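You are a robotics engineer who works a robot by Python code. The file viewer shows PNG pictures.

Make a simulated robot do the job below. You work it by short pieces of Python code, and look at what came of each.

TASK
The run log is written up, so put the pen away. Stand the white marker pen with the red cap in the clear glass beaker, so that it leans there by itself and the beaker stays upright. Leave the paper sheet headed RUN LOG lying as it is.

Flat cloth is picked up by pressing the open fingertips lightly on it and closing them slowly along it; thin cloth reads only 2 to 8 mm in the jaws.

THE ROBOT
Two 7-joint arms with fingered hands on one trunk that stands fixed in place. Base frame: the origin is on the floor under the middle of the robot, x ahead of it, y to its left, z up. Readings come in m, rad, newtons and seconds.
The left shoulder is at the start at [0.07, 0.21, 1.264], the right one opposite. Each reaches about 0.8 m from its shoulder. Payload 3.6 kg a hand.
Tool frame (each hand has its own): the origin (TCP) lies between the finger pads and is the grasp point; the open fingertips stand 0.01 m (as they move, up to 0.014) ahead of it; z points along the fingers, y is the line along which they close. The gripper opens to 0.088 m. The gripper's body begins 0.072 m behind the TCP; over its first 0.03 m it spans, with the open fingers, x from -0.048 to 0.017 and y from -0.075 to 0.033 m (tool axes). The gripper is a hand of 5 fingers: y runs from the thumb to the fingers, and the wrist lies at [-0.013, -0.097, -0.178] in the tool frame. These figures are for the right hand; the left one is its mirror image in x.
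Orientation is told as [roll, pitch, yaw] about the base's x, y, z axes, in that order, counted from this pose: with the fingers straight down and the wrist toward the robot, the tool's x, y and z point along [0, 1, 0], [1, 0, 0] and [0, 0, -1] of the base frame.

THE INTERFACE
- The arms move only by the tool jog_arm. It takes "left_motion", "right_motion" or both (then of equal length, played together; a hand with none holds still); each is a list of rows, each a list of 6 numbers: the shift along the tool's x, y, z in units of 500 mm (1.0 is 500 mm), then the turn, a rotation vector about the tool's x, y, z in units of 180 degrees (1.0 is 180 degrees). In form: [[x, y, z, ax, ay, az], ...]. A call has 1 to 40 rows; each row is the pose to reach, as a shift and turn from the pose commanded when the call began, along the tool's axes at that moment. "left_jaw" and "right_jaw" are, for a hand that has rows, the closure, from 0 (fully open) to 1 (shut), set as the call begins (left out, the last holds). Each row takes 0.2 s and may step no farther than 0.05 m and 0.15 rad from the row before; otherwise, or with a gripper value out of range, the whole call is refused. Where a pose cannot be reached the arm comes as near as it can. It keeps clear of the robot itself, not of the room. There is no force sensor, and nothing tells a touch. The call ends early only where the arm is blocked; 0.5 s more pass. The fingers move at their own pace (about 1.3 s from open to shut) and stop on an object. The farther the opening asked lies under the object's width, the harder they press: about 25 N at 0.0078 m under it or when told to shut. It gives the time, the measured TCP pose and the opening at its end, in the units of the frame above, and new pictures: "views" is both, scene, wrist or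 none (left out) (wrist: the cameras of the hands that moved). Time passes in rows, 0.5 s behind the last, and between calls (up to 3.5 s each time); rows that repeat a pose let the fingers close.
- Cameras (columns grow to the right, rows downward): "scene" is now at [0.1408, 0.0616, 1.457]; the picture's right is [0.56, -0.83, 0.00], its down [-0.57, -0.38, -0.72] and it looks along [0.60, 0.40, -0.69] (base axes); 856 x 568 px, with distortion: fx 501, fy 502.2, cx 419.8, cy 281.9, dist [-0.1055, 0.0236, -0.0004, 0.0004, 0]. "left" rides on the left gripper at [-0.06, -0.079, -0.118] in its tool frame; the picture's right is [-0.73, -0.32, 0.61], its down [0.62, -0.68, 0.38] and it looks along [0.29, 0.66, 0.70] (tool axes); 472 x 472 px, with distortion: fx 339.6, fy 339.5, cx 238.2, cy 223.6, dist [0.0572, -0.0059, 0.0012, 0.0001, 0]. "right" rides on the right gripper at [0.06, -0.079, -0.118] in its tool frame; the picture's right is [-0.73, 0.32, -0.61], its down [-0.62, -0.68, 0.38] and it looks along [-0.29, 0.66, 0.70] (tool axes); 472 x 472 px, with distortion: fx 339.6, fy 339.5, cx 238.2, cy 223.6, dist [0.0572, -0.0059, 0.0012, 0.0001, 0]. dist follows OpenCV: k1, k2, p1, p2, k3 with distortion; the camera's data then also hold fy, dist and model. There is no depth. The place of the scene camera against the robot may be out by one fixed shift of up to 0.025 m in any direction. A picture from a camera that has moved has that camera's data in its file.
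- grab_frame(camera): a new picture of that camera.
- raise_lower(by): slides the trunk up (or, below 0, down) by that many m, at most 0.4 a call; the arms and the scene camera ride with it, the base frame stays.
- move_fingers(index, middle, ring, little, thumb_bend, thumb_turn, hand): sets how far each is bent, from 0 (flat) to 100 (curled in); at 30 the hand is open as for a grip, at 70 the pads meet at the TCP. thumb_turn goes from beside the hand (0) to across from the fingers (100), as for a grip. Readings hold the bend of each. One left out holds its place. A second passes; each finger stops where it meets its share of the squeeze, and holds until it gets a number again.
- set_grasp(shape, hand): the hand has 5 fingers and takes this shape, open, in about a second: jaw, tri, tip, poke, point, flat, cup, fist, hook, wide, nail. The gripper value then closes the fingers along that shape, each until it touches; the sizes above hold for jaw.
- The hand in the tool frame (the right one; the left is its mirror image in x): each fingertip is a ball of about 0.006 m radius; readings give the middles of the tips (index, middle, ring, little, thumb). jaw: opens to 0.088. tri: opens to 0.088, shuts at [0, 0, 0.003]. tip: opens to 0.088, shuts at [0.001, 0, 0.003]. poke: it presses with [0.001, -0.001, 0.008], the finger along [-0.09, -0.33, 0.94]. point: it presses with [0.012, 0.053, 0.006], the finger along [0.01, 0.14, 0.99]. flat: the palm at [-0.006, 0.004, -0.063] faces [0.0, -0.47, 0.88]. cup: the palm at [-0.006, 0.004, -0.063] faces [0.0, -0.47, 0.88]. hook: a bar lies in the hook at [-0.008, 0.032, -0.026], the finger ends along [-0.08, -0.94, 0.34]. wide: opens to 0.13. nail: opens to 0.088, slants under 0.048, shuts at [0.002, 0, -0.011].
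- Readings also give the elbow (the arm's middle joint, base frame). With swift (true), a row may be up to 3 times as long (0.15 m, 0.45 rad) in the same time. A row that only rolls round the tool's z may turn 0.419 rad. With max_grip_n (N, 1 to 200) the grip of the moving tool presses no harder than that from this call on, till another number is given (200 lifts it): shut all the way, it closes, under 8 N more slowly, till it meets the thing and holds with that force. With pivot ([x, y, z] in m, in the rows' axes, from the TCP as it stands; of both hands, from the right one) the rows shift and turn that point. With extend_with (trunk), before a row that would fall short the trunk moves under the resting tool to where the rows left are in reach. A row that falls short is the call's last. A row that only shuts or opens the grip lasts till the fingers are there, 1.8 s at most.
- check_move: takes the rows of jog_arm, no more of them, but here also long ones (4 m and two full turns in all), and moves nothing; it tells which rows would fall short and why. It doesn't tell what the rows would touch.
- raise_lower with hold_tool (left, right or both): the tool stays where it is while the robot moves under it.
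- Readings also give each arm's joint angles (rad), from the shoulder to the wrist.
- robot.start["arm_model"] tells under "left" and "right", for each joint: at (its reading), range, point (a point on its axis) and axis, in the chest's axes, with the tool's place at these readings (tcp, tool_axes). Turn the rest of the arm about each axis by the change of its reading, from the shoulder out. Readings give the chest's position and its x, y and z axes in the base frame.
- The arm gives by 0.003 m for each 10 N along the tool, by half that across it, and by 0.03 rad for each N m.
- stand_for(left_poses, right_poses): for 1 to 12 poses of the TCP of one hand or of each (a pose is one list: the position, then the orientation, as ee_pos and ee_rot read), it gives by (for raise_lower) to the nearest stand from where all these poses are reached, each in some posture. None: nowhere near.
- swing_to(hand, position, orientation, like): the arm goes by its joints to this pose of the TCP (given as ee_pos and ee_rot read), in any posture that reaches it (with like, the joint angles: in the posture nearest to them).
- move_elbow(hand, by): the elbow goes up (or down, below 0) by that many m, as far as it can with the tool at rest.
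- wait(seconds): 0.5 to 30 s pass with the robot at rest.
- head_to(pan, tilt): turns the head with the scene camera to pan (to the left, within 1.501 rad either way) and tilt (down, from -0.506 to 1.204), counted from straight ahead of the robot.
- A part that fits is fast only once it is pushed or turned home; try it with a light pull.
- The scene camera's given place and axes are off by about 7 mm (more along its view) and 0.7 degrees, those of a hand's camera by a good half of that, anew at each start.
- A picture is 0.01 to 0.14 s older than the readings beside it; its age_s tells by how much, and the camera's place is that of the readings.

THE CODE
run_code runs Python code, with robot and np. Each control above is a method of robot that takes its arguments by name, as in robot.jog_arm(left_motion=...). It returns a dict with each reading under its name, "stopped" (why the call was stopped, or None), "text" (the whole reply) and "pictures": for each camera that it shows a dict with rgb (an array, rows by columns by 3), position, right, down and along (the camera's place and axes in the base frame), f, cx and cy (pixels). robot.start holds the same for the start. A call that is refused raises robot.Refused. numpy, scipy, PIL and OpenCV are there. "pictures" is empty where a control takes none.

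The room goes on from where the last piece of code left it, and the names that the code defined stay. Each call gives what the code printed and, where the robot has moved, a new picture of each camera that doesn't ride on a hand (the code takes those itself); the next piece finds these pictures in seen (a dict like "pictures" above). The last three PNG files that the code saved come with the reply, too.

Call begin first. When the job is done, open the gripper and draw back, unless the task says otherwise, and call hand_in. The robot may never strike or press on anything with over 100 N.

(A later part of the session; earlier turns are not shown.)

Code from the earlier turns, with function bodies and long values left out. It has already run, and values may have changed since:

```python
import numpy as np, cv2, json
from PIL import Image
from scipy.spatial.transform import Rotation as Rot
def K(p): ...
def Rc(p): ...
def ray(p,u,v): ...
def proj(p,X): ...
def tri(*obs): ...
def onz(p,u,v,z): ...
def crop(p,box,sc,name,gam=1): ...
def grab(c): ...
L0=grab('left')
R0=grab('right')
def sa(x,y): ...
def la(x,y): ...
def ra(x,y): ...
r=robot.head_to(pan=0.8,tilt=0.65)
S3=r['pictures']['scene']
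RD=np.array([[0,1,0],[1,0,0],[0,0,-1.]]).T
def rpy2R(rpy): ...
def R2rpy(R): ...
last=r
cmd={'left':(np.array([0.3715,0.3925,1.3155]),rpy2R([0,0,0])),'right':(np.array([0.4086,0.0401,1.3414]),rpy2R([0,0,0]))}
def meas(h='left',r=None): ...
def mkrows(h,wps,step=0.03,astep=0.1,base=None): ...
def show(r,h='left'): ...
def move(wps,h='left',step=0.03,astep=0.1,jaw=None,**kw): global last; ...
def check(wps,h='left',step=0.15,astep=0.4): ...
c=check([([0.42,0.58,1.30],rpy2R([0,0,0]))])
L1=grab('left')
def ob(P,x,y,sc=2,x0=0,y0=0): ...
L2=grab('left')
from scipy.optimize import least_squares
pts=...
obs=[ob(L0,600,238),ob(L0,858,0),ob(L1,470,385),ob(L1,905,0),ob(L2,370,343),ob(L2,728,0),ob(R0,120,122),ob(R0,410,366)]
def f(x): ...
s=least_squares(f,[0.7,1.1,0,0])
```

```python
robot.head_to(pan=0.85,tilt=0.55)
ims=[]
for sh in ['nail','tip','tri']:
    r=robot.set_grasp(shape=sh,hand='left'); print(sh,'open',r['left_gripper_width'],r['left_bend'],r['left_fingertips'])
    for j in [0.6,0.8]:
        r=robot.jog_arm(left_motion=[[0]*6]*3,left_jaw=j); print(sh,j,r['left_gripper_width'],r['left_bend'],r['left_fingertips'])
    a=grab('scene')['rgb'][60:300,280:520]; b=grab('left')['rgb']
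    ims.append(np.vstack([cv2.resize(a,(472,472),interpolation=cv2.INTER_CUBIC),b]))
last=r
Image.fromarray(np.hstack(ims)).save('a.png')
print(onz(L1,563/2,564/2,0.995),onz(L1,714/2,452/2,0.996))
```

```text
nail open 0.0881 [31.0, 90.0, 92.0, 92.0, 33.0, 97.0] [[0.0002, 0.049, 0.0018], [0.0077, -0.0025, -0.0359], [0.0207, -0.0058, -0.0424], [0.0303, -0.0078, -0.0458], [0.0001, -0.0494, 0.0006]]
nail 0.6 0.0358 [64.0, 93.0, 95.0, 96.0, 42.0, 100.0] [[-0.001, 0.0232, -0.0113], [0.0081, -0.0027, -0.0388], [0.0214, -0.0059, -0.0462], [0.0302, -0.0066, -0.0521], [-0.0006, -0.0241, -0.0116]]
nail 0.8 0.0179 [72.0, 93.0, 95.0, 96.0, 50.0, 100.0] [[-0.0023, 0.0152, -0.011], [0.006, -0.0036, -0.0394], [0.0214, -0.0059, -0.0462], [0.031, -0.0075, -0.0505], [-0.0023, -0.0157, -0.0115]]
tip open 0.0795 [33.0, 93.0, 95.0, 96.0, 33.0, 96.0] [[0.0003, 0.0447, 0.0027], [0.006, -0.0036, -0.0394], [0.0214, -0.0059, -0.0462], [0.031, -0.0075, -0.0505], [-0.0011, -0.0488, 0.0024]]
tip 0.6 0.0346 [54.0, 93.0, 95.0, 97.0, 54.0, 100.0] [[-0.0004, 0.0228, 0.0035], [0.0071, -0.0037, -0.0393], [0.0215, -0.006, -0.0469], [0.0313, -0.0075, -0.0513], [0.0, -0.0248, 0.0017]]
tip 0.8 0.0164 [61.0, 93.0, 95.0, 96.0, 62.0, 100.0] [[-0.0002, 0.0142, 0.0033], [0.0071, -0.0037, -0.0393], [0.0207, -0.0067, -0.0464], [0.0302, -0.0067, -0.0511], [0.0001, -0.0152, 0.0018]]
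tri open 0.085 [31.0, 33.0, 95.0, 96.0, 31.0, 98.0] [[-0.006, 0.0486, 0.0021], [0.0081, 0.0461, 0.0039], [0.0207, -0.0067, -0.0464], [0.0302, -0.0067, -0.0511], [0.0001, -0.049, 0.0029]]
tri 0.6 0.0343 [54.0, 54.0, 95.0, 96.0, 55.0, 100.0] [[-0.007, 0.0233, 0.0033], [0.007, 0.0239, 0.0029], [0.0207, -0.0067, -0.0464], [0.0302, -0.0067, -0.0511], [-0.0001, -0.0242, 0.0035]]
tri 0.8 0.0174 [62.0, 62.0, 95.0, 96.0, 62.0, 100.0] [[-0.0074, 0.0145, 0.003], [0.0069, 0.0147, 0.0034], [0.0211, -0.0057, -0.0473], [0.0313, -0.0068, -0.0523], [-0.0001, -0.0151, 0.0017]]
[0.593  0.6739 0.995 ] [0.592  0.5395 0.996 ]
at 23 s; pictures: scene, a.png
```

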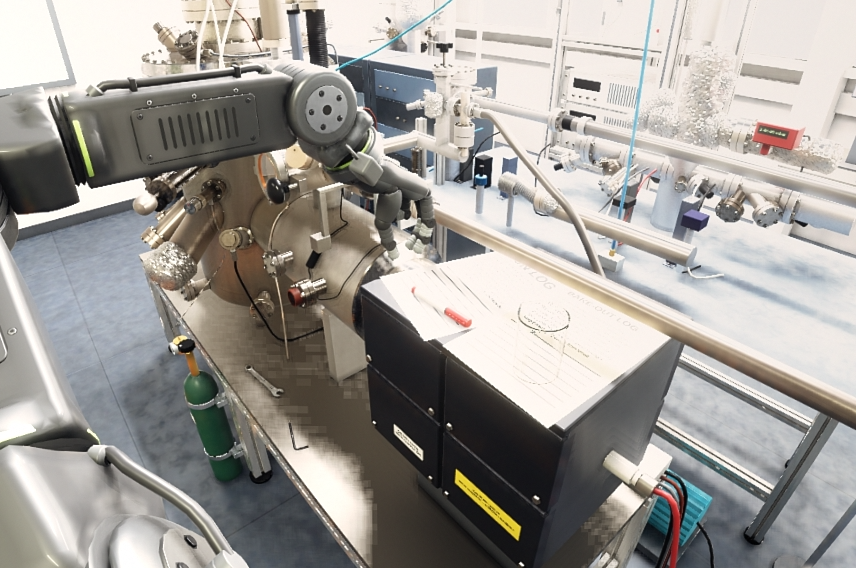

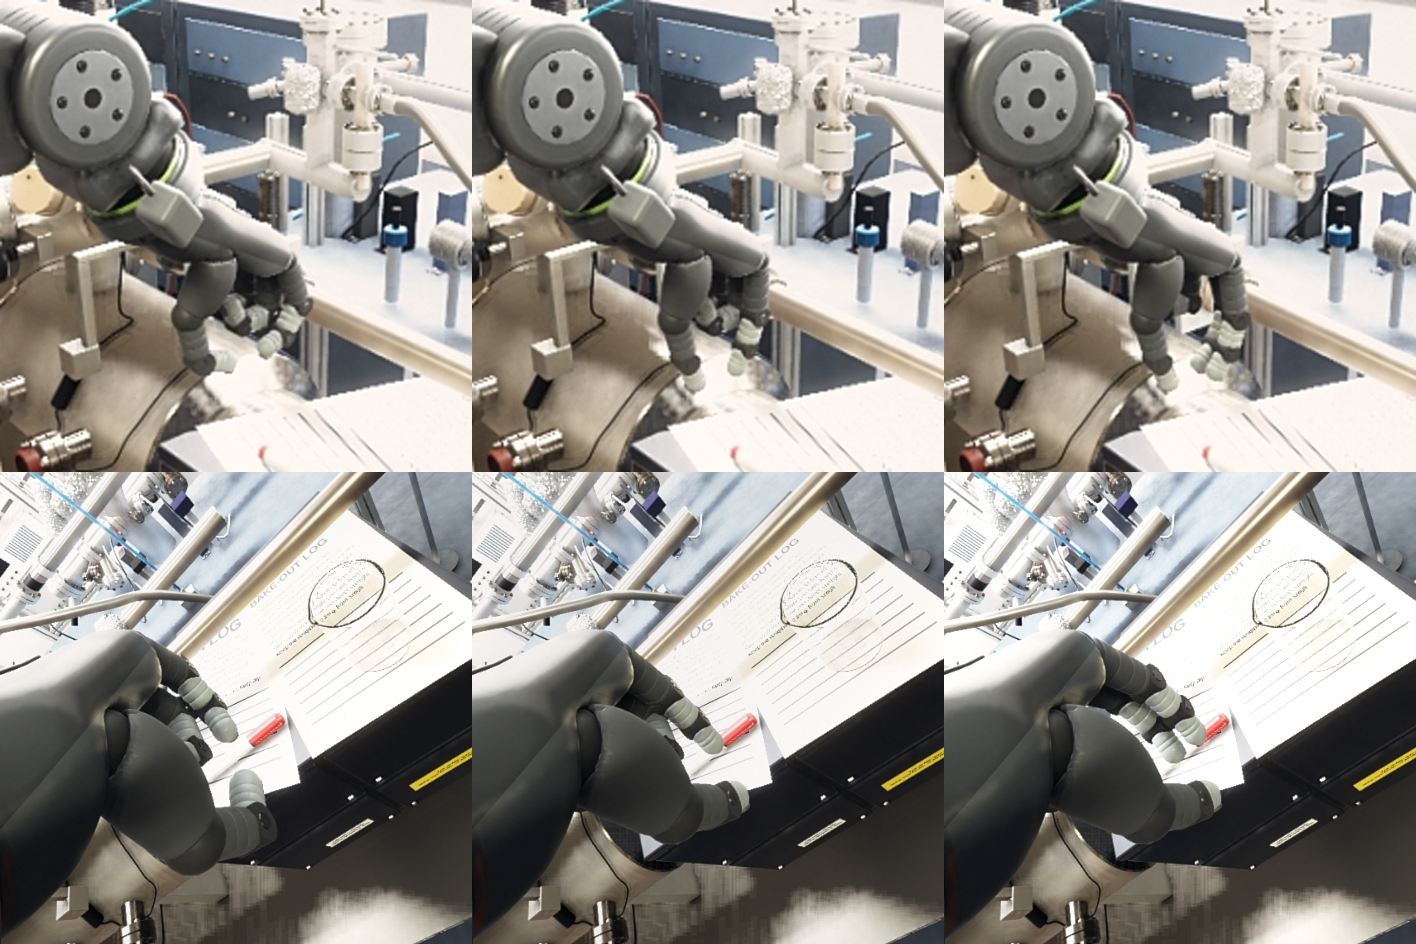

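```python
def Rx(a): return Rot.from_euler('x',a,degrees=True).as_matrix()
def Ry(a): return Rot.from_euler('y',a,degrees=True).as_matrix()
def Rz(a): return Rot.from_euler('z',a,degrees=True).as_matrix()
def Rd(r,p,y): return rpy2R(np.radians([r,p,y]))
for yaw in [0,30,45]:
    w=[([0.58,0.556,1.12],Rd(35,0,0)),([0.593,0.556,0.997],Rd(35,0,0)),([0.58,0.556,1.24],Rd(35,0,0)),([0.58,0.50,1.25],Rd(-35,0,yaw)),([0.593,0.38,1.25],Rd(-35,0,yaw)),([0.593,0.38,1.10],Rd(-35,0,yaw))]
    print(yaw,check(w)['text'])
views=[([0.54,0.60,1.13],Rd(0,-10,0)),([0.56,0.57,1.11],Rd(30,0,0)),([0.54,0.58,1.13],Rd(0,0,35)),([0.52,0.56,1.13],Rd(0,-20,-25)),([0.54,0.52,1.16],Rd(-25,-10,10))]
print(check(views)['text'])
```

```text
0 every row is in reach
left fingertips at the last pose, as now bent (base frame): [[0.607, 0.372, 1.103], [0.607, 0.383, 1.095], [0.586, 0.423, 1.128], [0.585, 0.434, 1.127], [0.577, 0.378, 1.1]]
30 every row is in reach
left fingertips at the last pose, as now bent (base frame): [[0.609, 0.38, 1.103], [0.603, 0.39, 1.095], [0.565, 0.415, 1.128], [0.559, 0.424, 1.127], [0.58, 0.371, 1.1]]
45 every row is in reach
left fingertips at the last pose, as now bent (base frame): [[0.608, 0.385, 1.103], [0.6, 0.393, 1.095], [0.557, 0.406, 1.128], [0.548, 0.413, 1.127], [0.583, 0.368, 1.1]]
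every row is in reach
left fingertips at the last pose, as now bent (base frame): [[0.555, 0.514, 1.165], [0.554, 0.527, 1.159], [0.521, 0.556, 1.194], [0.518, 0.566, 1.194], [0.525, 0.516, 1.157]]
at 23 s; pictures: scene
```

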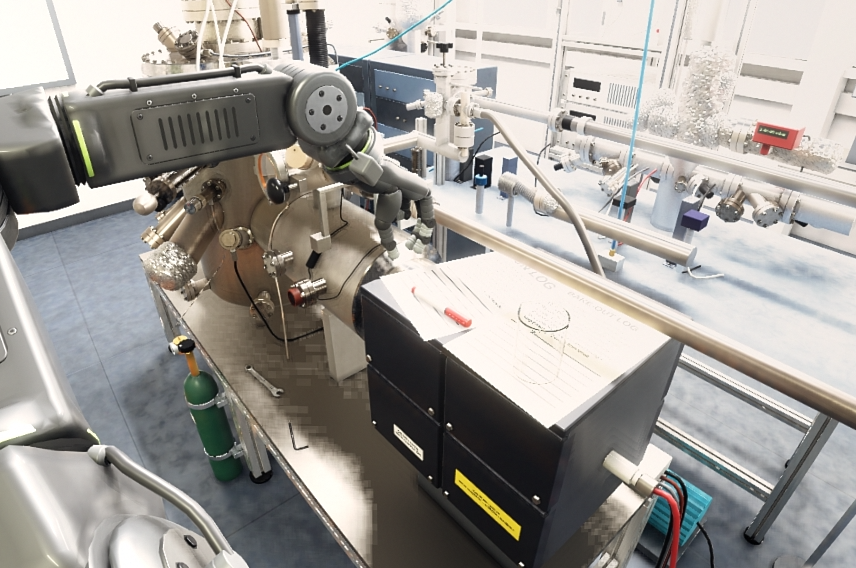

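```python
last=robot.set_grasp(shape='tip',hand='left')
views=[([0.52,0.59,1.12],Rd(0,-10,0)),([0.55,0.56,1.11],Rd(25,0,0)),([0.55,0.56,1.13],Rd(0,0,35)),([0.52,0.58,1.13],Rd(0,-20,-20)),([0.52,0.50,1.17],Rd(-25,-10,10)),([0.55,0.50,1.16],Rd(0,5,-10))]
V=[]
for w in views:
    r=move([w],astep=0.08)
    if r['stopped']: break
    r=robot.wait(seconds=0.6); last=r
    p=grab('left'); p['tcp']=meas(); p['tips']=r['left_fingertips']; V.append(p)
Image.fromarray(np.vstack([np.hstack([v['rgb'] for v in V[:3]]),np.hstack([v['rgb'] for v in V[3:6]])])).save('a.png')
```

```text
t 25.6 stopped None pos [0.5214, 0.5886, 1.1203] rot [-0.001, -0.167, -0.003] w 0.0828 q [0.422, 1.391, -0.15, 1.33, 1.527, -1.002, -0.253] elbow [0.1213, 0.5105, 1.2251] chest z 1.266
  err [ 0.0014 -0.0014  0.0003] [-0.001   0.0075 -0.0032]
t 27.8 stopped None pos [0.5498, 0.5579, 1.1128] rot [0.436, 0.001, 0.002] w 0.0828 q [0.747, 1.215, -0.435, 1.517, 0.846, -1.255, -0.047] elbow [0.1693, 0.4959, 1.1977] chest z 1.266
  err [-0.0002 -0.0021  0.0028] [-0.0003  0.001   0.002 ]
t 30.9 stopped None pos [0.549, 0.5596, 1.1309] rot [0.002, 0.004, 0.611] w 0.0828 q [1.105, 1.264, -0.792, 1.393, 0.984, -1.349, 0.641] elbow [0.1811, 0.496, 1.2317] chest z 1.2628
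  err [-0.001  -0.0004  0.0009] [-0.0007  0.0044  0.0001]
t 34.5 stopped None pos [0.5198, 0.5798, 1.1314] rot [0.003, -0.347, -0.352] w 0.0828 q [0.789, 1.491, -0.684, 1.171, 2.217, -0.927, -0.934] elbow [0.1176, 0.5165, 1.2501] chest z 1.2628
  err [-0.0002 -0.0002  0.0014] [ 0.0034  0.001  -0.0019]
t 37.3 stopped None pos [0.5213, 0.4995, 1.1717] rot [-0.432, -0.176, 0.178] w 0.0828 q [0.813, 1.588, -0.682, 1.534, 1.906, -0.836, 0.133] elbow [0.0966, 0.5187, 1.2725] chest z 1.2628
  err [ 0.0013 -0.0005  0.0017] [ 0.0045 -0.0007  0.0042]
t 40.0 stopped None pos [0.5485, 0.4986, 1.1619] rot [0.0, 0.087, -0.176] w 0.0828 q [1.283, 1.223, -0.881, 1.285, 1.449, -1.388, -0.18] elbow [0.1938, 0.4912, 1.2508] chest z 1.268
  err [-0.0015 -0.0014  0.0019] [-0.     -0.0003 -0.0015]
at 41 s; pictures: scene, a.png
```

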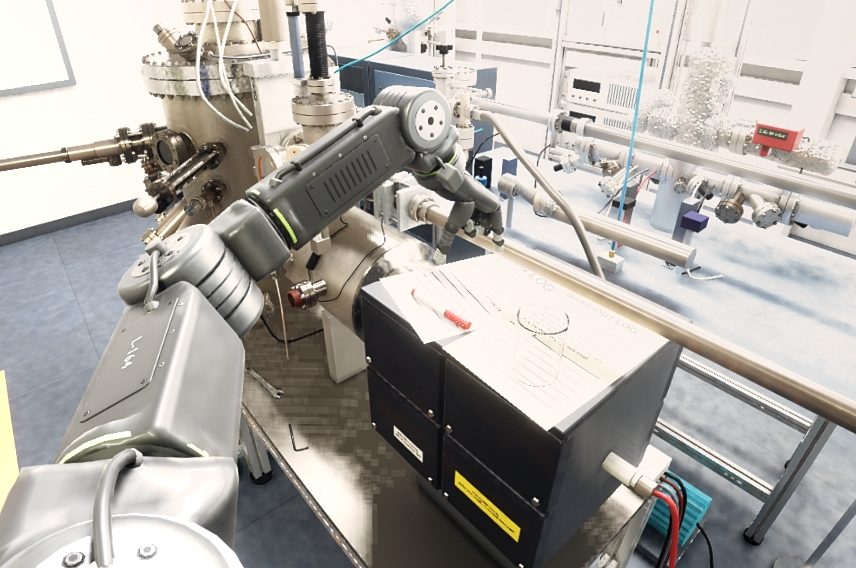

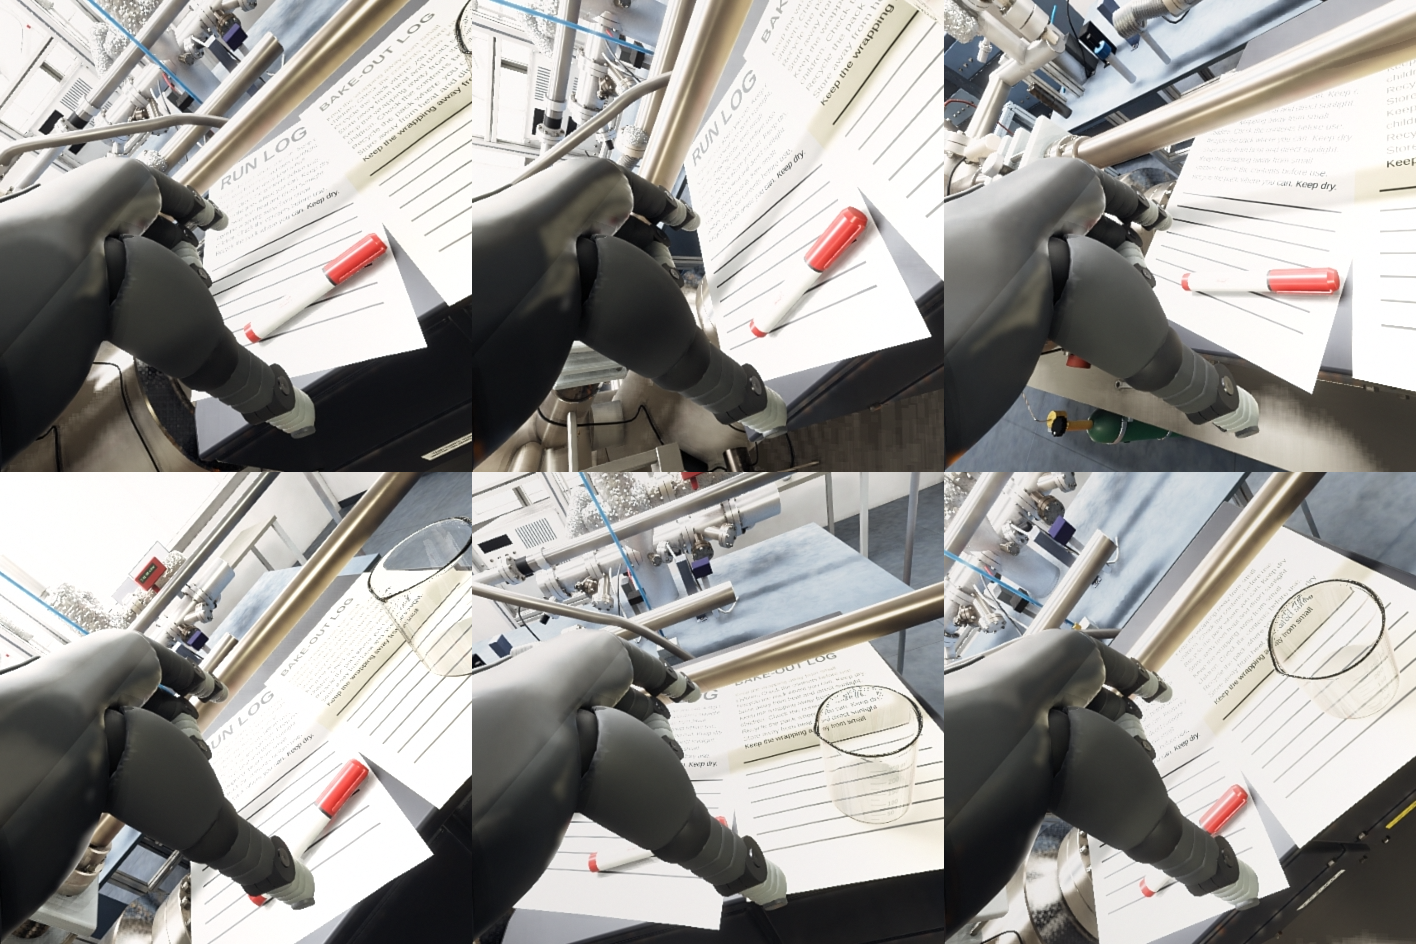

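```python
def ortho(p,z=0.987,x0=0.50,x1=0.78,y0=0.42,y1=0.72,res=0.0005):
    xs=np.arange(x1,x0,-res);ys=np.arange(y1,y0,-res)
    Y,X=np.meshgrid(ys,xs);P=np.c_[X.ravel(),Y.ravel(),np.full(X.size,z)]
    c=(P-np.array(p['position']))@Rc(p)
    xn=c[:,0]/c[:,2];yn=c[:,1]/c[:,2];k1,k2,p1,p2,k3=p['dist'];r2=xn**2+yn**2;g=1+k1*r2+k2*r2**2
    u=p['f']*(xn*g+2*p1*xn*yn+p2*(r2+2*xn**2))+p['cx'];v=p['fy']*(yn*g+p1*(r2+2*yn**2)+2*p2*xn*yn)+p['cy']
    u[r2>1.5]=-9
    u=u.reshape(X.shape).astype(np.float32);v=v.reshape(X.shape).astype(np.float32)
    return cv2.remap(p['rgb'],u,v,cv2.INTER_CUBIC),u,v
O=[ortho(v) for v in V]
def g_(a): return (255*(a/255.)**2.5).astype(np.uint8)
Image.fromarray(g_(np.vstack([np.hstack([o[0] for o in O[:3]]),np.hstack([o[0] for o in O[3:6]])]))).save('a.png')
crop(V[1],(260,190,420,350),6,'b.png',1.5)
crop(V[2],(220,220,420,340),6,'c.png',1.5)
```

```text
at 41 s; pictures: a.png, b.png, c.png
```

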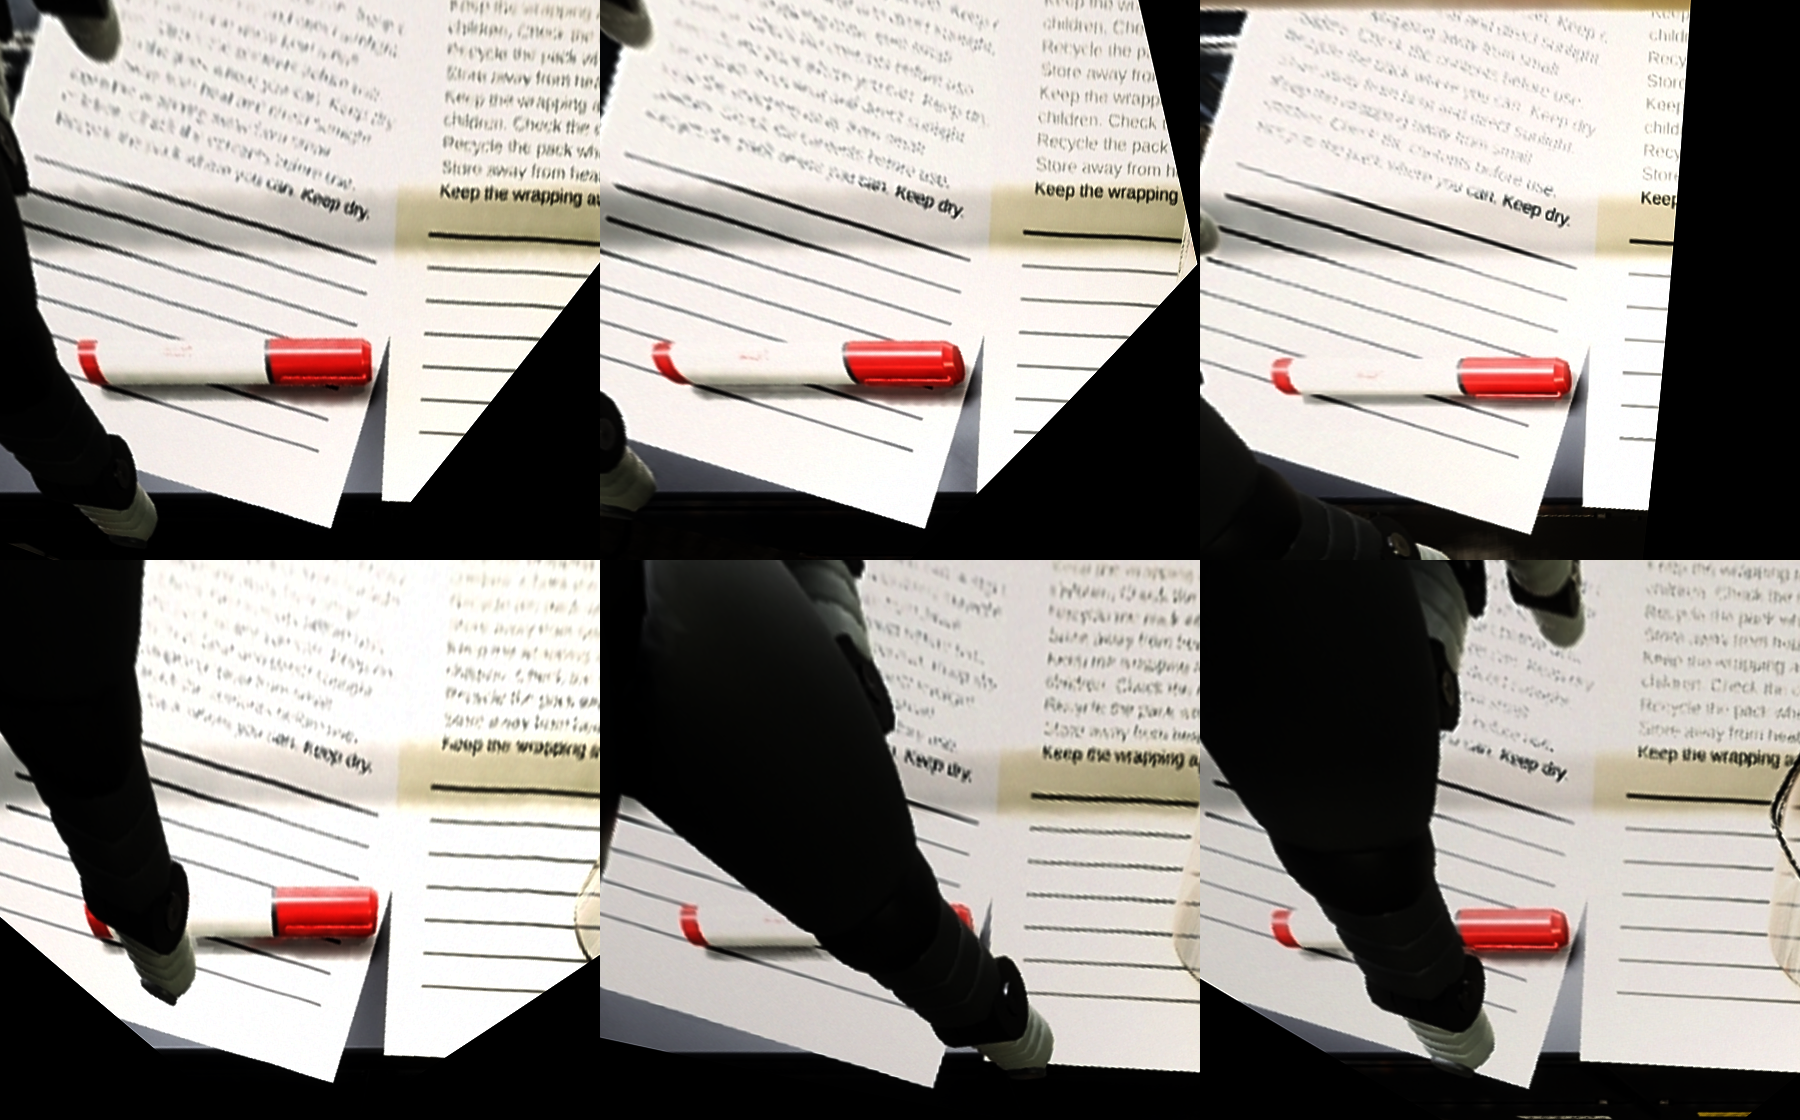

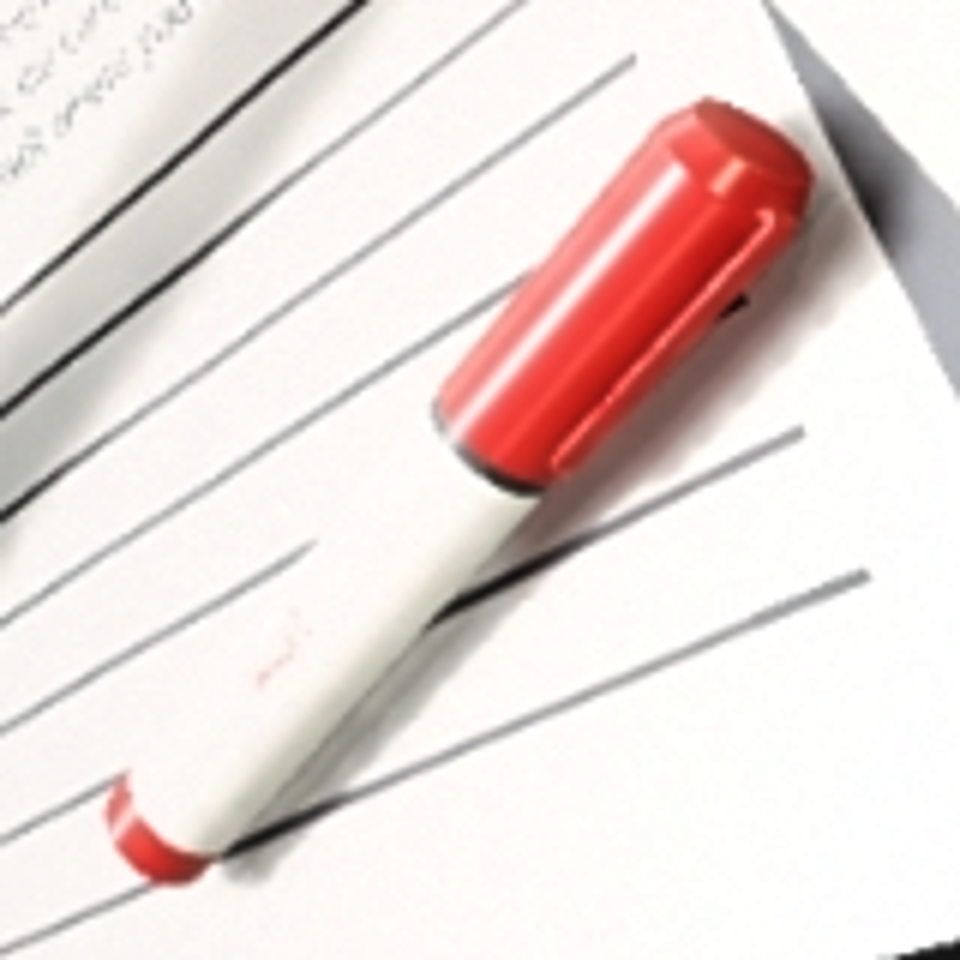

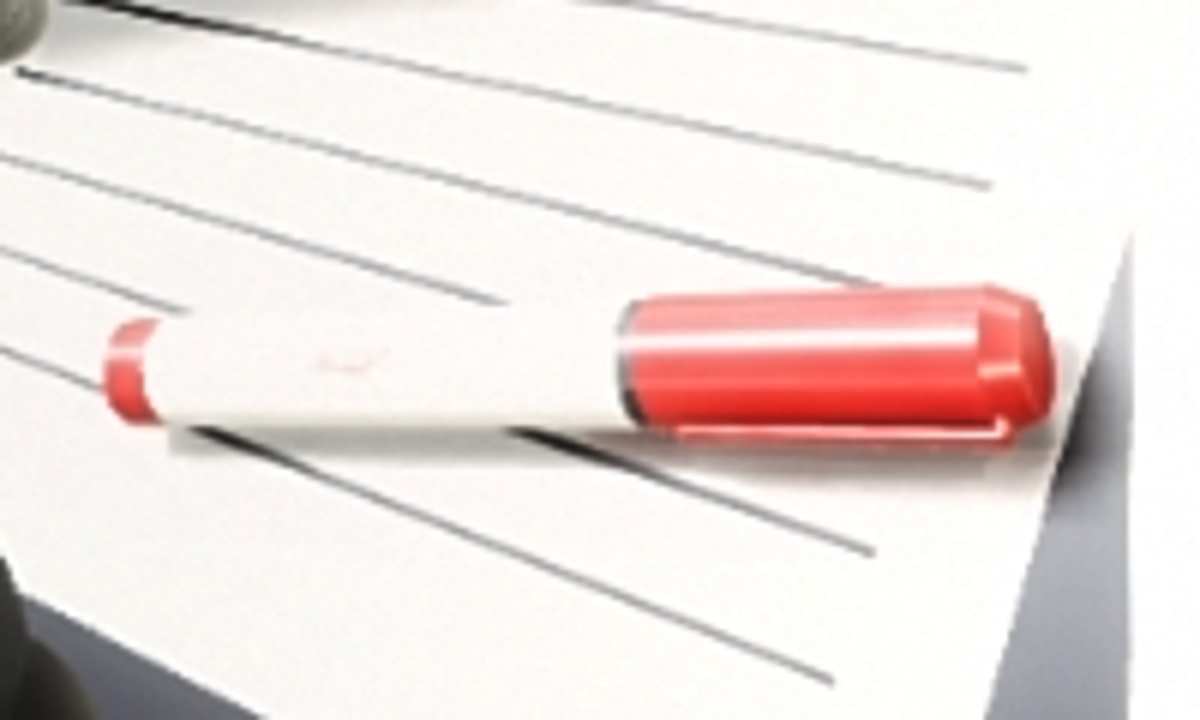

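```python
allV=V+[L0,L1,L2]
O=[ortho(v) for v in allV]
G=[cv2.cvtColor(g_(o[0]),cv2.COLOR_RGB2GRAY).astype(np.float32) for o in O]
feats=[(376,262),(367,293),(357,325),(328,419),(319,451),(331,527),(429,234),(428,267),(426,300),(425,333),(423,366),(422,399),(420,432),(382,500),(335,206),(465,192),(36,157),(545,196)]
h=16;s_=18;obs=[]
for fi,(x,y) in enumerate(feats):
    T=G[0][y-h:y+h+1,x-h:x+h+1]
    for vi in range(len(allV)):
        if x-h-s_<0: xa=0
        else: xa=x-h-s_
        W=G[vi][y-h-s_:y+h+s_+1,xa:x+h+s_+1]
        m=cv2.matchTemplate(W,T,cv2.TM_CCOEFF_NORMED);_,mx,_,(a,b)=cv2.minMaxLoc(m)
        if mx<0.8 or a in(0,m.shape[1]-1) or b in (0,m.shape[0]-1): continue
        da=0.5*(m[b,a-1]-m[b,a+1])/(m[b,a-1]-2*m[b,a]+m[b,a+1]);db=0.5*(m[b-1,a]-m[b+1,a])/(m[b-1,a]-2*m[b,a]+m[b+1,a])
        X=xa+a+da+h;Y=y-h-s_+b+db+h
        u=float(cv2.getRectSubPix(O[vi][1],(1,1),(float(X),float(Y)))[0,0]);v=float(cv2.getRectSubPix(O[vi][2],(1,1),(float(X),float(Y)))[0,0])
        obs.append((fi,vi,u,v,mx))
print(len(obs),[sum(o[1]==i for o in obs) for i in range(len(allV))])
def corr(p,c,e=None):
    q=dict(p);R=Rc(p);pos=np.array(p['position'])+R@c[:3];R2=R@Rot.from_rotvec(c[3:6]).as_matrix()
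    if e is not None: pos=pos+e[:3];R2=Rot.from_rotvec(e[3:]).as_matrix()@R2
    q['position']=pos;q['right'],q['down'],q['along']=R2.T;return q
nf=len(feats);nv=len(allV)
def res(x):
    c=x[:6];z=x[6];F=x[7:7+2*nf].reshape(-1,2);E=x[7+2*nf:].reshape(-1,6)
    Q=[corr(allV[i],c,E[i]) for i in range(nv)];P=[proj(q,np.c_[F,np.full(nf,z)]) for q in Q]
    o_=[(P[vi][fi]-[u,v])/0.4 for fi,vi,u,v,m in obs]
    F0=np.array([[0.78-y*0.0005,0.72-x_*0.0005] for x_,y in feats])
    return np.r_[np.ravel(o_),c[:3]/0.003,c[3:]/0.006,(E[:,:3]/0.0004).ravel(),(E[:,3:]/0.0015).ravel(),(F-F0).ravel()/0.05]
x0=np.r_[np.zeros(6),0.987,np.array([[0.78-y*0.0005,0.72-x*0.0005] for x,y in feats]).ravel(),np.zeros(6*nv)]
sol=least_squares(res,x0,loss='soft_l1',x_scale=0.001)
cov=np.linalg.inv(sol.jac.T@sol.jac)
print(sol.x[:7],np.sqrt(np.diag(cov))[:7]);print('rms px',np.sqrt(np.mean(sol.fun[:2*len(obs)]**2))*0.4)
CAL=sol.x[:6];ZP=sol.x[6];EE=sol.x[7+2*nf:].reshape(-1,6);print(EE);FE=sol.x[7:7+2*nf].reshape(-1,2);print(FE)
Q=[corr(allV[i],CAL,EE[i]) for i in range(nv)]
```

```text
134 [18, 14, 14, 16, 11, 16, 13, 16, 16]
[-0.0014 -0.0029 -0.003   0.0016  0.006  -0.0005  0.9926] [0.0011 0.0009 0.001  0.002  0.0023 0.0027 0.0011]
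rms px 0.16750234212160253
[[ 0.0003  0.0001  0.0001  0.0004 -0.0008  0.0003]
 [-0.0001 -0.0002  0.0003 -0.0001 -0.     -0.0011]
 [ 0.0002  0.0002 -0.0002  0.0005 -0.0003  0.0002]
 [ 0.      0.0001 -0.0001  0.0008  0.0006  0.0003]
 [-0.0001  0.0001 -0.      0.0002  0.0003  0.001 ]
 [-0.0001 -0.0001  0.0001 -0.0005 -0.0003  0.0006]
 [-0.     -0.     -0.0001 -0.0005  0.0007 -0.0006]
 [-0.0001 -0.0002 -0.0001 -0.0018  0.0014 -0.0004]
 [-0.0001  0.0001  0.0001  0.0003 -0.0002 -0.0002]]
[[0.6469 0.5287]
 [0.6316 0.5332]
 [0.6156 0.5381]
 [0.5692 0.5529]
 [0.5533 0.5574]
 [0.5156 0.5514]
 [0.6607 0.5023]
 [0.6444 0.5029]
 [0.6281 0.5039]
 [0.6117 0.5044]
 [0.5954 0.5056]
 [0.579  0.506 ]
 [0.5627 0.5071]
 [0.5289 0.5261]
 [0.6746 0.5488]
 [0.6815 0.4844]
 [0.6987 0.6966]
 [0.6795 0.4448]]
at 41 s; pictures: none, as the robot has not moved
```

```python
def draw(p,curves,box,sc,gam=1.0):
    a=(255*(p['rgb']/255.)**gam).astype(np.uint8)[box[1]:box[3],box[0]:box[2]]
    a=cv2.resize(a,None,fx=sc,fy=sc,interpolation=cv2.INTER_CUBIC)
    for C,col in curves:
        uv=(proj(p,C)-[box[0],box[1]]+.5)*sc-.5
        for q in uv:
            if np.all(np.abs(q)<1e4): cv2.circle(a,(int(round(q[0])),int(round(q[1]))),1,col,-1)
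    return a
def circ(c,n,r,N=40):
    n=np.array(n,float);n/=np.linalg.norm(n);a=np.cross(n,[0.3,0.5,0.81]);a/=np.linalg.norm(a);b=np.cross(n,a);t=np.linspace(0,2*np.pi,N,endpoint=False)
    return np.array(c)+r*(np.outer(np.cos(t),a)+np.outer(np.sin(t),b))
def ball(p,c,r): return circ(c,np.array(c)-p['position'],r,30)
def tipsW(p): 
    P,R=p['tcp'];return [P+R@np.array(t) for t in p['tips']]
# pen: centres of the rings
print('cap end',tri(ob(Q[1],750,142,6,260,190),ob(Q[2],1038,360,6,220,220)))
print('cap start',tri(ob(Q[1],487,443,6,260,190),ob(Q[2],650,364,6,220,220)))
print('tail',tri(ob(Q[1],155,835,6,260,190),ob(Q[2],128,372,6,220,220)))
# rim: dark pixels near the predicted circle
def rimpts(q,c,r):
    g=cv2.GaussianBlur(cv2.cvtColor(q['rgb'],cv2.COLOR_RGB2GRAY).astype(np.float32),(0,0),0.6);out=[]
    for t in np.radians(np.arange(0,360,6)):
        if abs((np.degrees(t)-100+180)%360-180)<30: continue
        rr=np.linspace(r-0.007,r+0.007,57);uv=proj(q,np.c_[c[0]+rr*np.cos(t),c[1]+rr*np.sin(t),np.full(57,c[2])])
        if uv.min()<1 or uv.max()>470: continue
        val=cv2.remap(g,uv[:,0].astype(np.float32)[None],uv[:,1].astype(np.float32)[None],cv2.INTER_LINEAR)[0]
        i=val.argmin()
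        if val[i]<170 and 2<i<54: out.append(uv[i])
    return out
bk=np.array([0.589,0.399,1.087,0.036])
for it in range(3):
    RP={i:rimpts(Q[i],bk[:3],bk[3]) for i in [4,5,6,7,8]}
    RY=[ray(Q[i],*uv) for i in RP for uv in RP[i]]
    oo=np.array([r_[0] for r_ in RY]);dd=np.array([r_[1] for r_ in RY])
    def f(b):
        X=oo+dd*((b[2]-oo[:,2])/dd[:,2])[:,None];return np.hypot(X[:,0]-b[0],X[:,1]-b[1])-b[3]
    s=least_squares(f,bk,loss='cauchy',f_scale=0.0007);bk=s.x
print('beaker',bk,len(RY),np.median(np.abs(s.fun)))
Image.fromarray(np.hstack([draw(Q[i],[(circ(bk[:3],[0,0,1],bk[3]),(255,0,0)),(circ([bk[0],bk[1],ZP],[0,0,1],bk[3]-0.002),(0,0,255))],b,4,2) for i,b in [(4,(320,190,472,370)),(5,(310,90,462,270))]])).save('a.png')
Image.fromarray(draw(Q[2],[(ball(Q[2],t,0.006),(255,0,0)) for t in tipsW(Q[2])]+[(ball(V[2],t,0.006),(0,0,255)) for t in tipsW(Q[2])][:0],(150,180,350,460),4)).save('b.png')
```

```text
cap end (array([0.5898, 0.5305, 1.0036]), [0.0001, 0.0001])
cap start (array([0.5896, 0.5783, 1.0043]), [0.0006, 0.0006])
tail (array([0.5921, 0.6688, 0.9988]), [0.0005, 0.0005])
beaker [0.5947 0.3991 1.0864 0.0345] 153 0.00026766690388520947
at 41 s; pictures: a.png, b.png
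```

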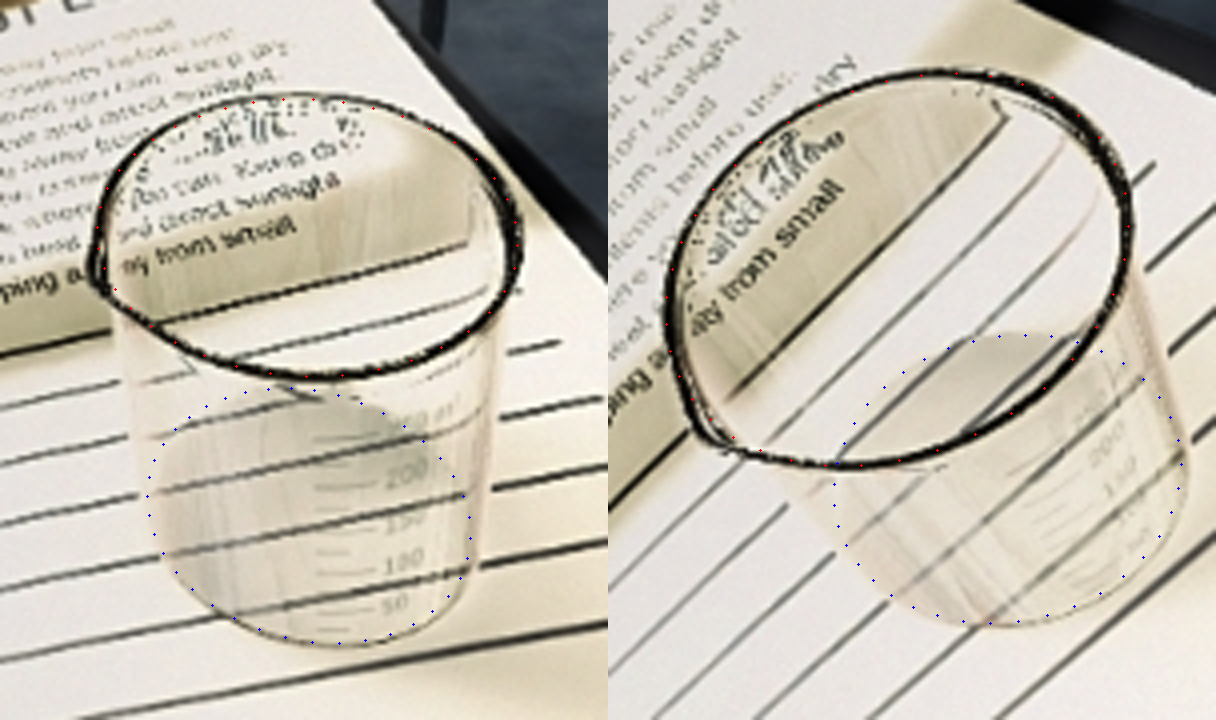

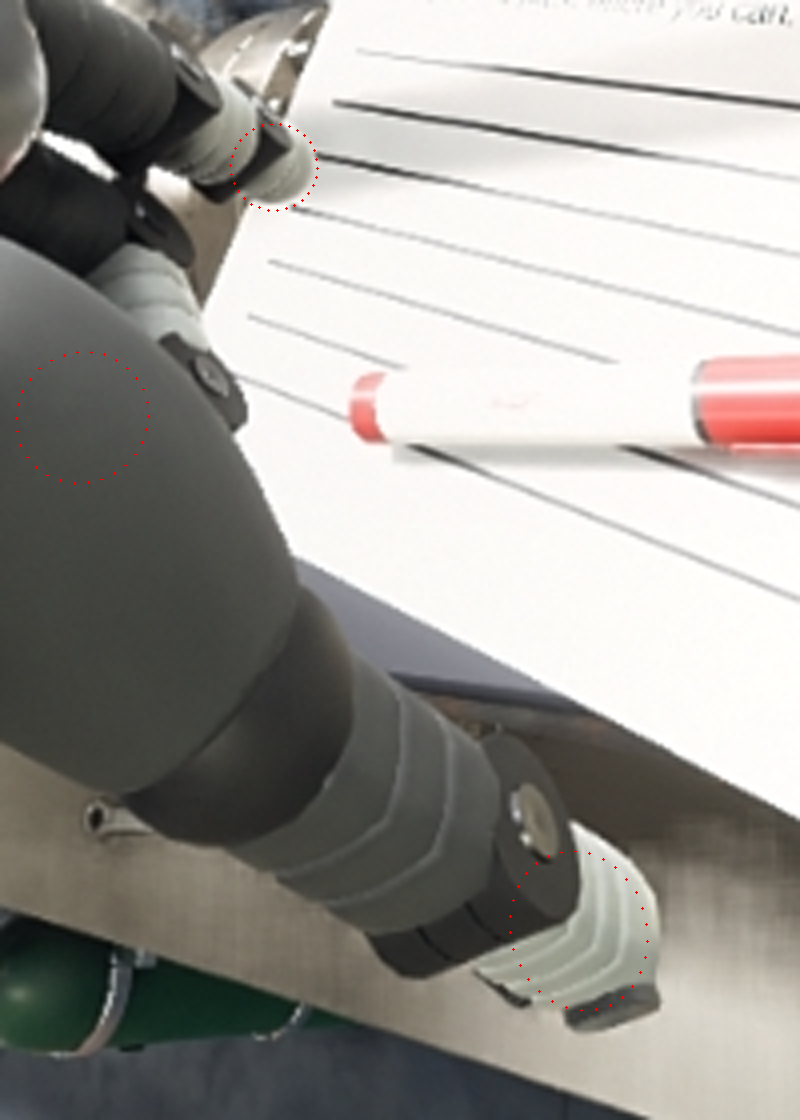

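```python
def redness(q):
    a=q['rgb'].astype(np.float32);return a[...,0]-a[...,1]
# far (upper) edge of the cap and both edges of the tail, in several views
edges=[]
for i in [0,1,2,3,5,7,8]:
    q=Q[i];Rn=redness(q)
    for y in [0.542,0.55,0.56,0.57]:
        xx=np.linspace(0.59,0.615,101);uv=proj(q,np.c_[xx,np.full(101,y),np.full(101,1.002)])
        val=cv2.remap(Rn,uv[:,0].astype(np.float32)[None],uv[:,1].astype(np.float32)[None],cv2.INTER_LINEAR)[0]
        if val[0]<60: continue
        k=np.where(val>40)[0].max(); edges.append((i,y,uv[k]))
def f(x):
    o_=[]
    for i,y,uv in edges:
        o,d=ray(Q[i],*uv);u=np.array([0.012,1,0]);n=np.cross(u,d);n/=np.linalg.norm(n);n*=np.sign(n[0])
        o_.append((o-np.array([x[0],0.555,ZP+x[1]]))@n-x[1])
    return o_
s=least_squares(f,[0.59,0.009]);print(s.x,np.round(s.fun,4))
A=np.array([0.5902,0.5305,1.002]);B=np.array([0.5915,0.6695,1.0012])
def pen(A,B):
    u=(B-A)/np.linalg.norm(B-A)
    return [(circ(A,u,0.007),(0,0,255)),(circ(A+u*0.005,u,0.009),(0,0,255)),(circ(A+u*0.049,u,0.009),(0,120,0)),(circ(B,u,0.008),(0,0,255))]
Image.fromarray(np.vstack([np.hstack([draw(Q[1],pen(A,B),(260,190,420,350),4,1.5),draw(Q[0],pen(A,B),(235,200,395,360),4,1.5)]),np.hstack([draw(Q[2],pen(A,B),(235,200,395,360),4,1.5),draw(Q[3],pen(A,B),(235,280,395,440),4,1.5)])])).save('a.png')
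```

```text
[0.5905 0.0078] [ 0.0019  0.0018  0.0018  0.0019  0.0019  0.0017  0.0016  0.0015  0.0012
  0.0013  0.001   0.0011  0.0013  0.0011  0.0013  0.0011  0.0012  0.0009
  0.0008  0.0009 -0.0039 -0.0039 -0.004  -0.0041 -0.0035 -0.0036 -0.0037
 -0.0002]
at 41 s; pictures: a.png
```

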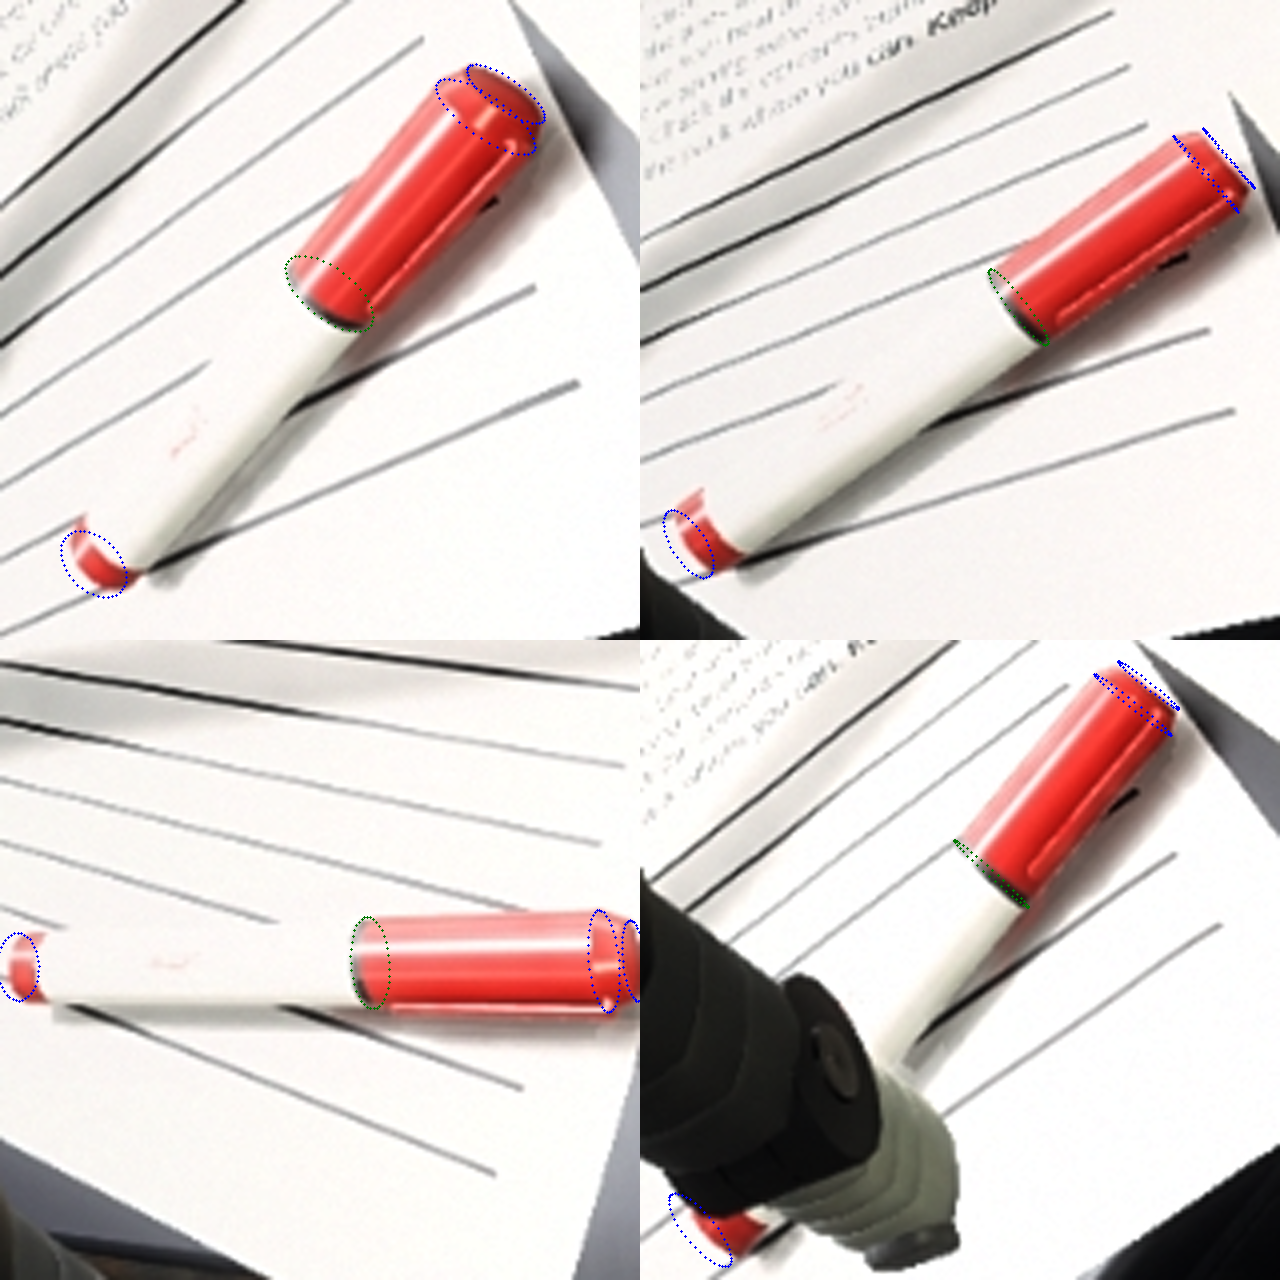

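```python
B=np.array([0.5913,0.667,1.001])
def around(q,X,hw=50):
    u,v=proj(q,X)[0];u=int(np.clip(u,hw,q['rgb'].shape[1]-hw));v=int(np.clip(v,hw,q['rgb'].shape[0]-hw));return (u-hw,v-hw,u+hw,v+hw)
Ln=corr(grab('left'),CAL)
Image.fromarray(np.vstack([np.hstack([draw(q,pen(A,B),around(q,(A*.7+B*.3)),6,1.5) for q in qq]) for qq in [[Q[6],Q[7]],[Q[8],Ln]]])).save('a.png')
```

```text
at 41 s; pictures: a.png
```

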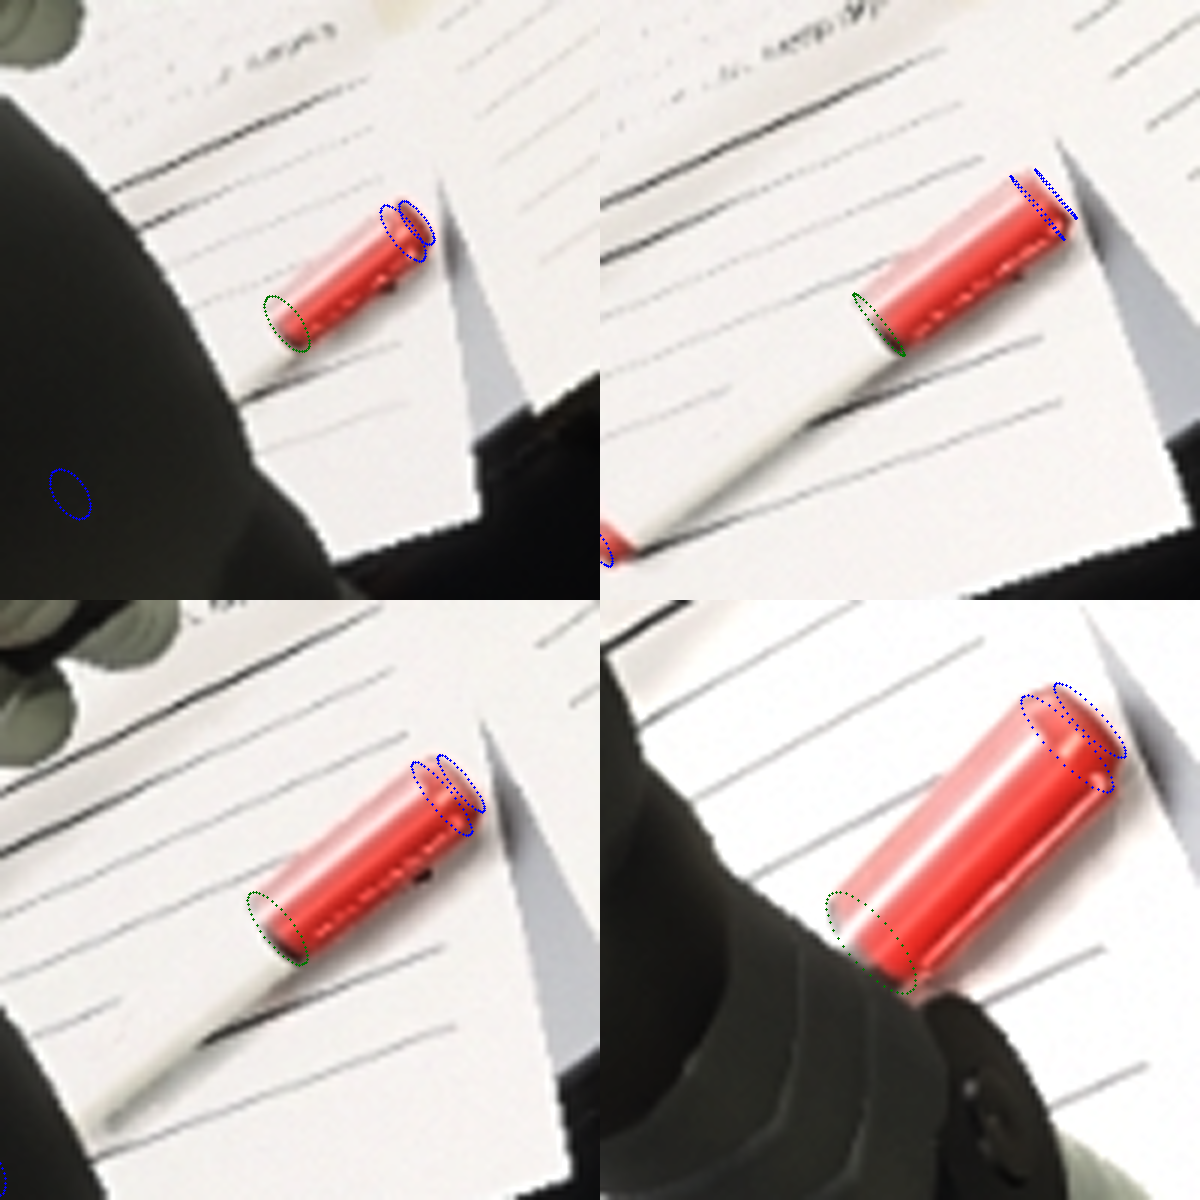

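```python
A=np.array([0.5902,0.531,1.0018])
u=(B-A)/np.linalg.norm(B-A)
GP=A+u*0.016
RG=Rd(32,0,-0.5)
TG=GP-RG@np.array([0,0,0.0026]); print(TG)
print(check([([0.575,TG[1],1.14],RG),(TG+[0,0,0.05],RG),(TG,RG)])['text'])
r=move([([0.575,TG[1],1.14],RG)],astep=0.08,jaw=0.58)
r=move([(TG+[0,0,0.05],RG)],step=0.015)
def snap():
    global last
    r=robot.wait(seconds=0.5);last=r
    p=corr(grab('left'),CAL);p['tcp']=meas();p['tips']=r['left_fingertips'];return p
H=snap(); print(tipsW(H)[0],tipsW(H)[4])
Image.fromarray(draw(H,pen(A,B)+[(ball(H,t,0.006),(255,255,0)) for t in tipsW(H)[::4]],(0,0,472,472),2,1.3)).save('a.png')
robot.head_to(pan=0.72,tilt=0.62)
```

```text
[0.5903 0.5456 1.0039]
every row is in reach
left fingertips at the last pose, as now bent (base frame): [[0.639, 0.545, 1.003], [0.587, 0.53, 1.043], [0.584, 0.538, 1.057], [0.583, 0.544, 1.066], [0.54, 0.546, 1.005]]
t 42.9 stopped None pos [0.5749, 0.5452, 1.1414] rot [0.56, -0.002, -0.012] w 0.0364 q [1.276, 1.257, -1.08, 1.508, 0.846, -1.204, 0.072] elbow [0.1856, 0.4952, 1.2455] chest z 1.2674
  err [-0.0001 -0.0004  0.0014] [ 0.0015 -0.002  -0.0033]
t 44.5 stopped None pos [0.59, 0.5468, 1.0566] rot [0.558, 0.003, -0.009] w 0.0364 q [1.122, 1.197, -1.122, 1.415, 0.752, -1.026, 0.171] elbow [0.1976, 0.4853, 1.2188] chest z 1.2674
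  err [-0.0003  0.0012  0.0027] [-0.0005  0.003  -0.0003]
[0.614  0.5483 1.0538] [0.5654 0.5479 1.0561]
at 46 s; pictures: scene, a.png
```

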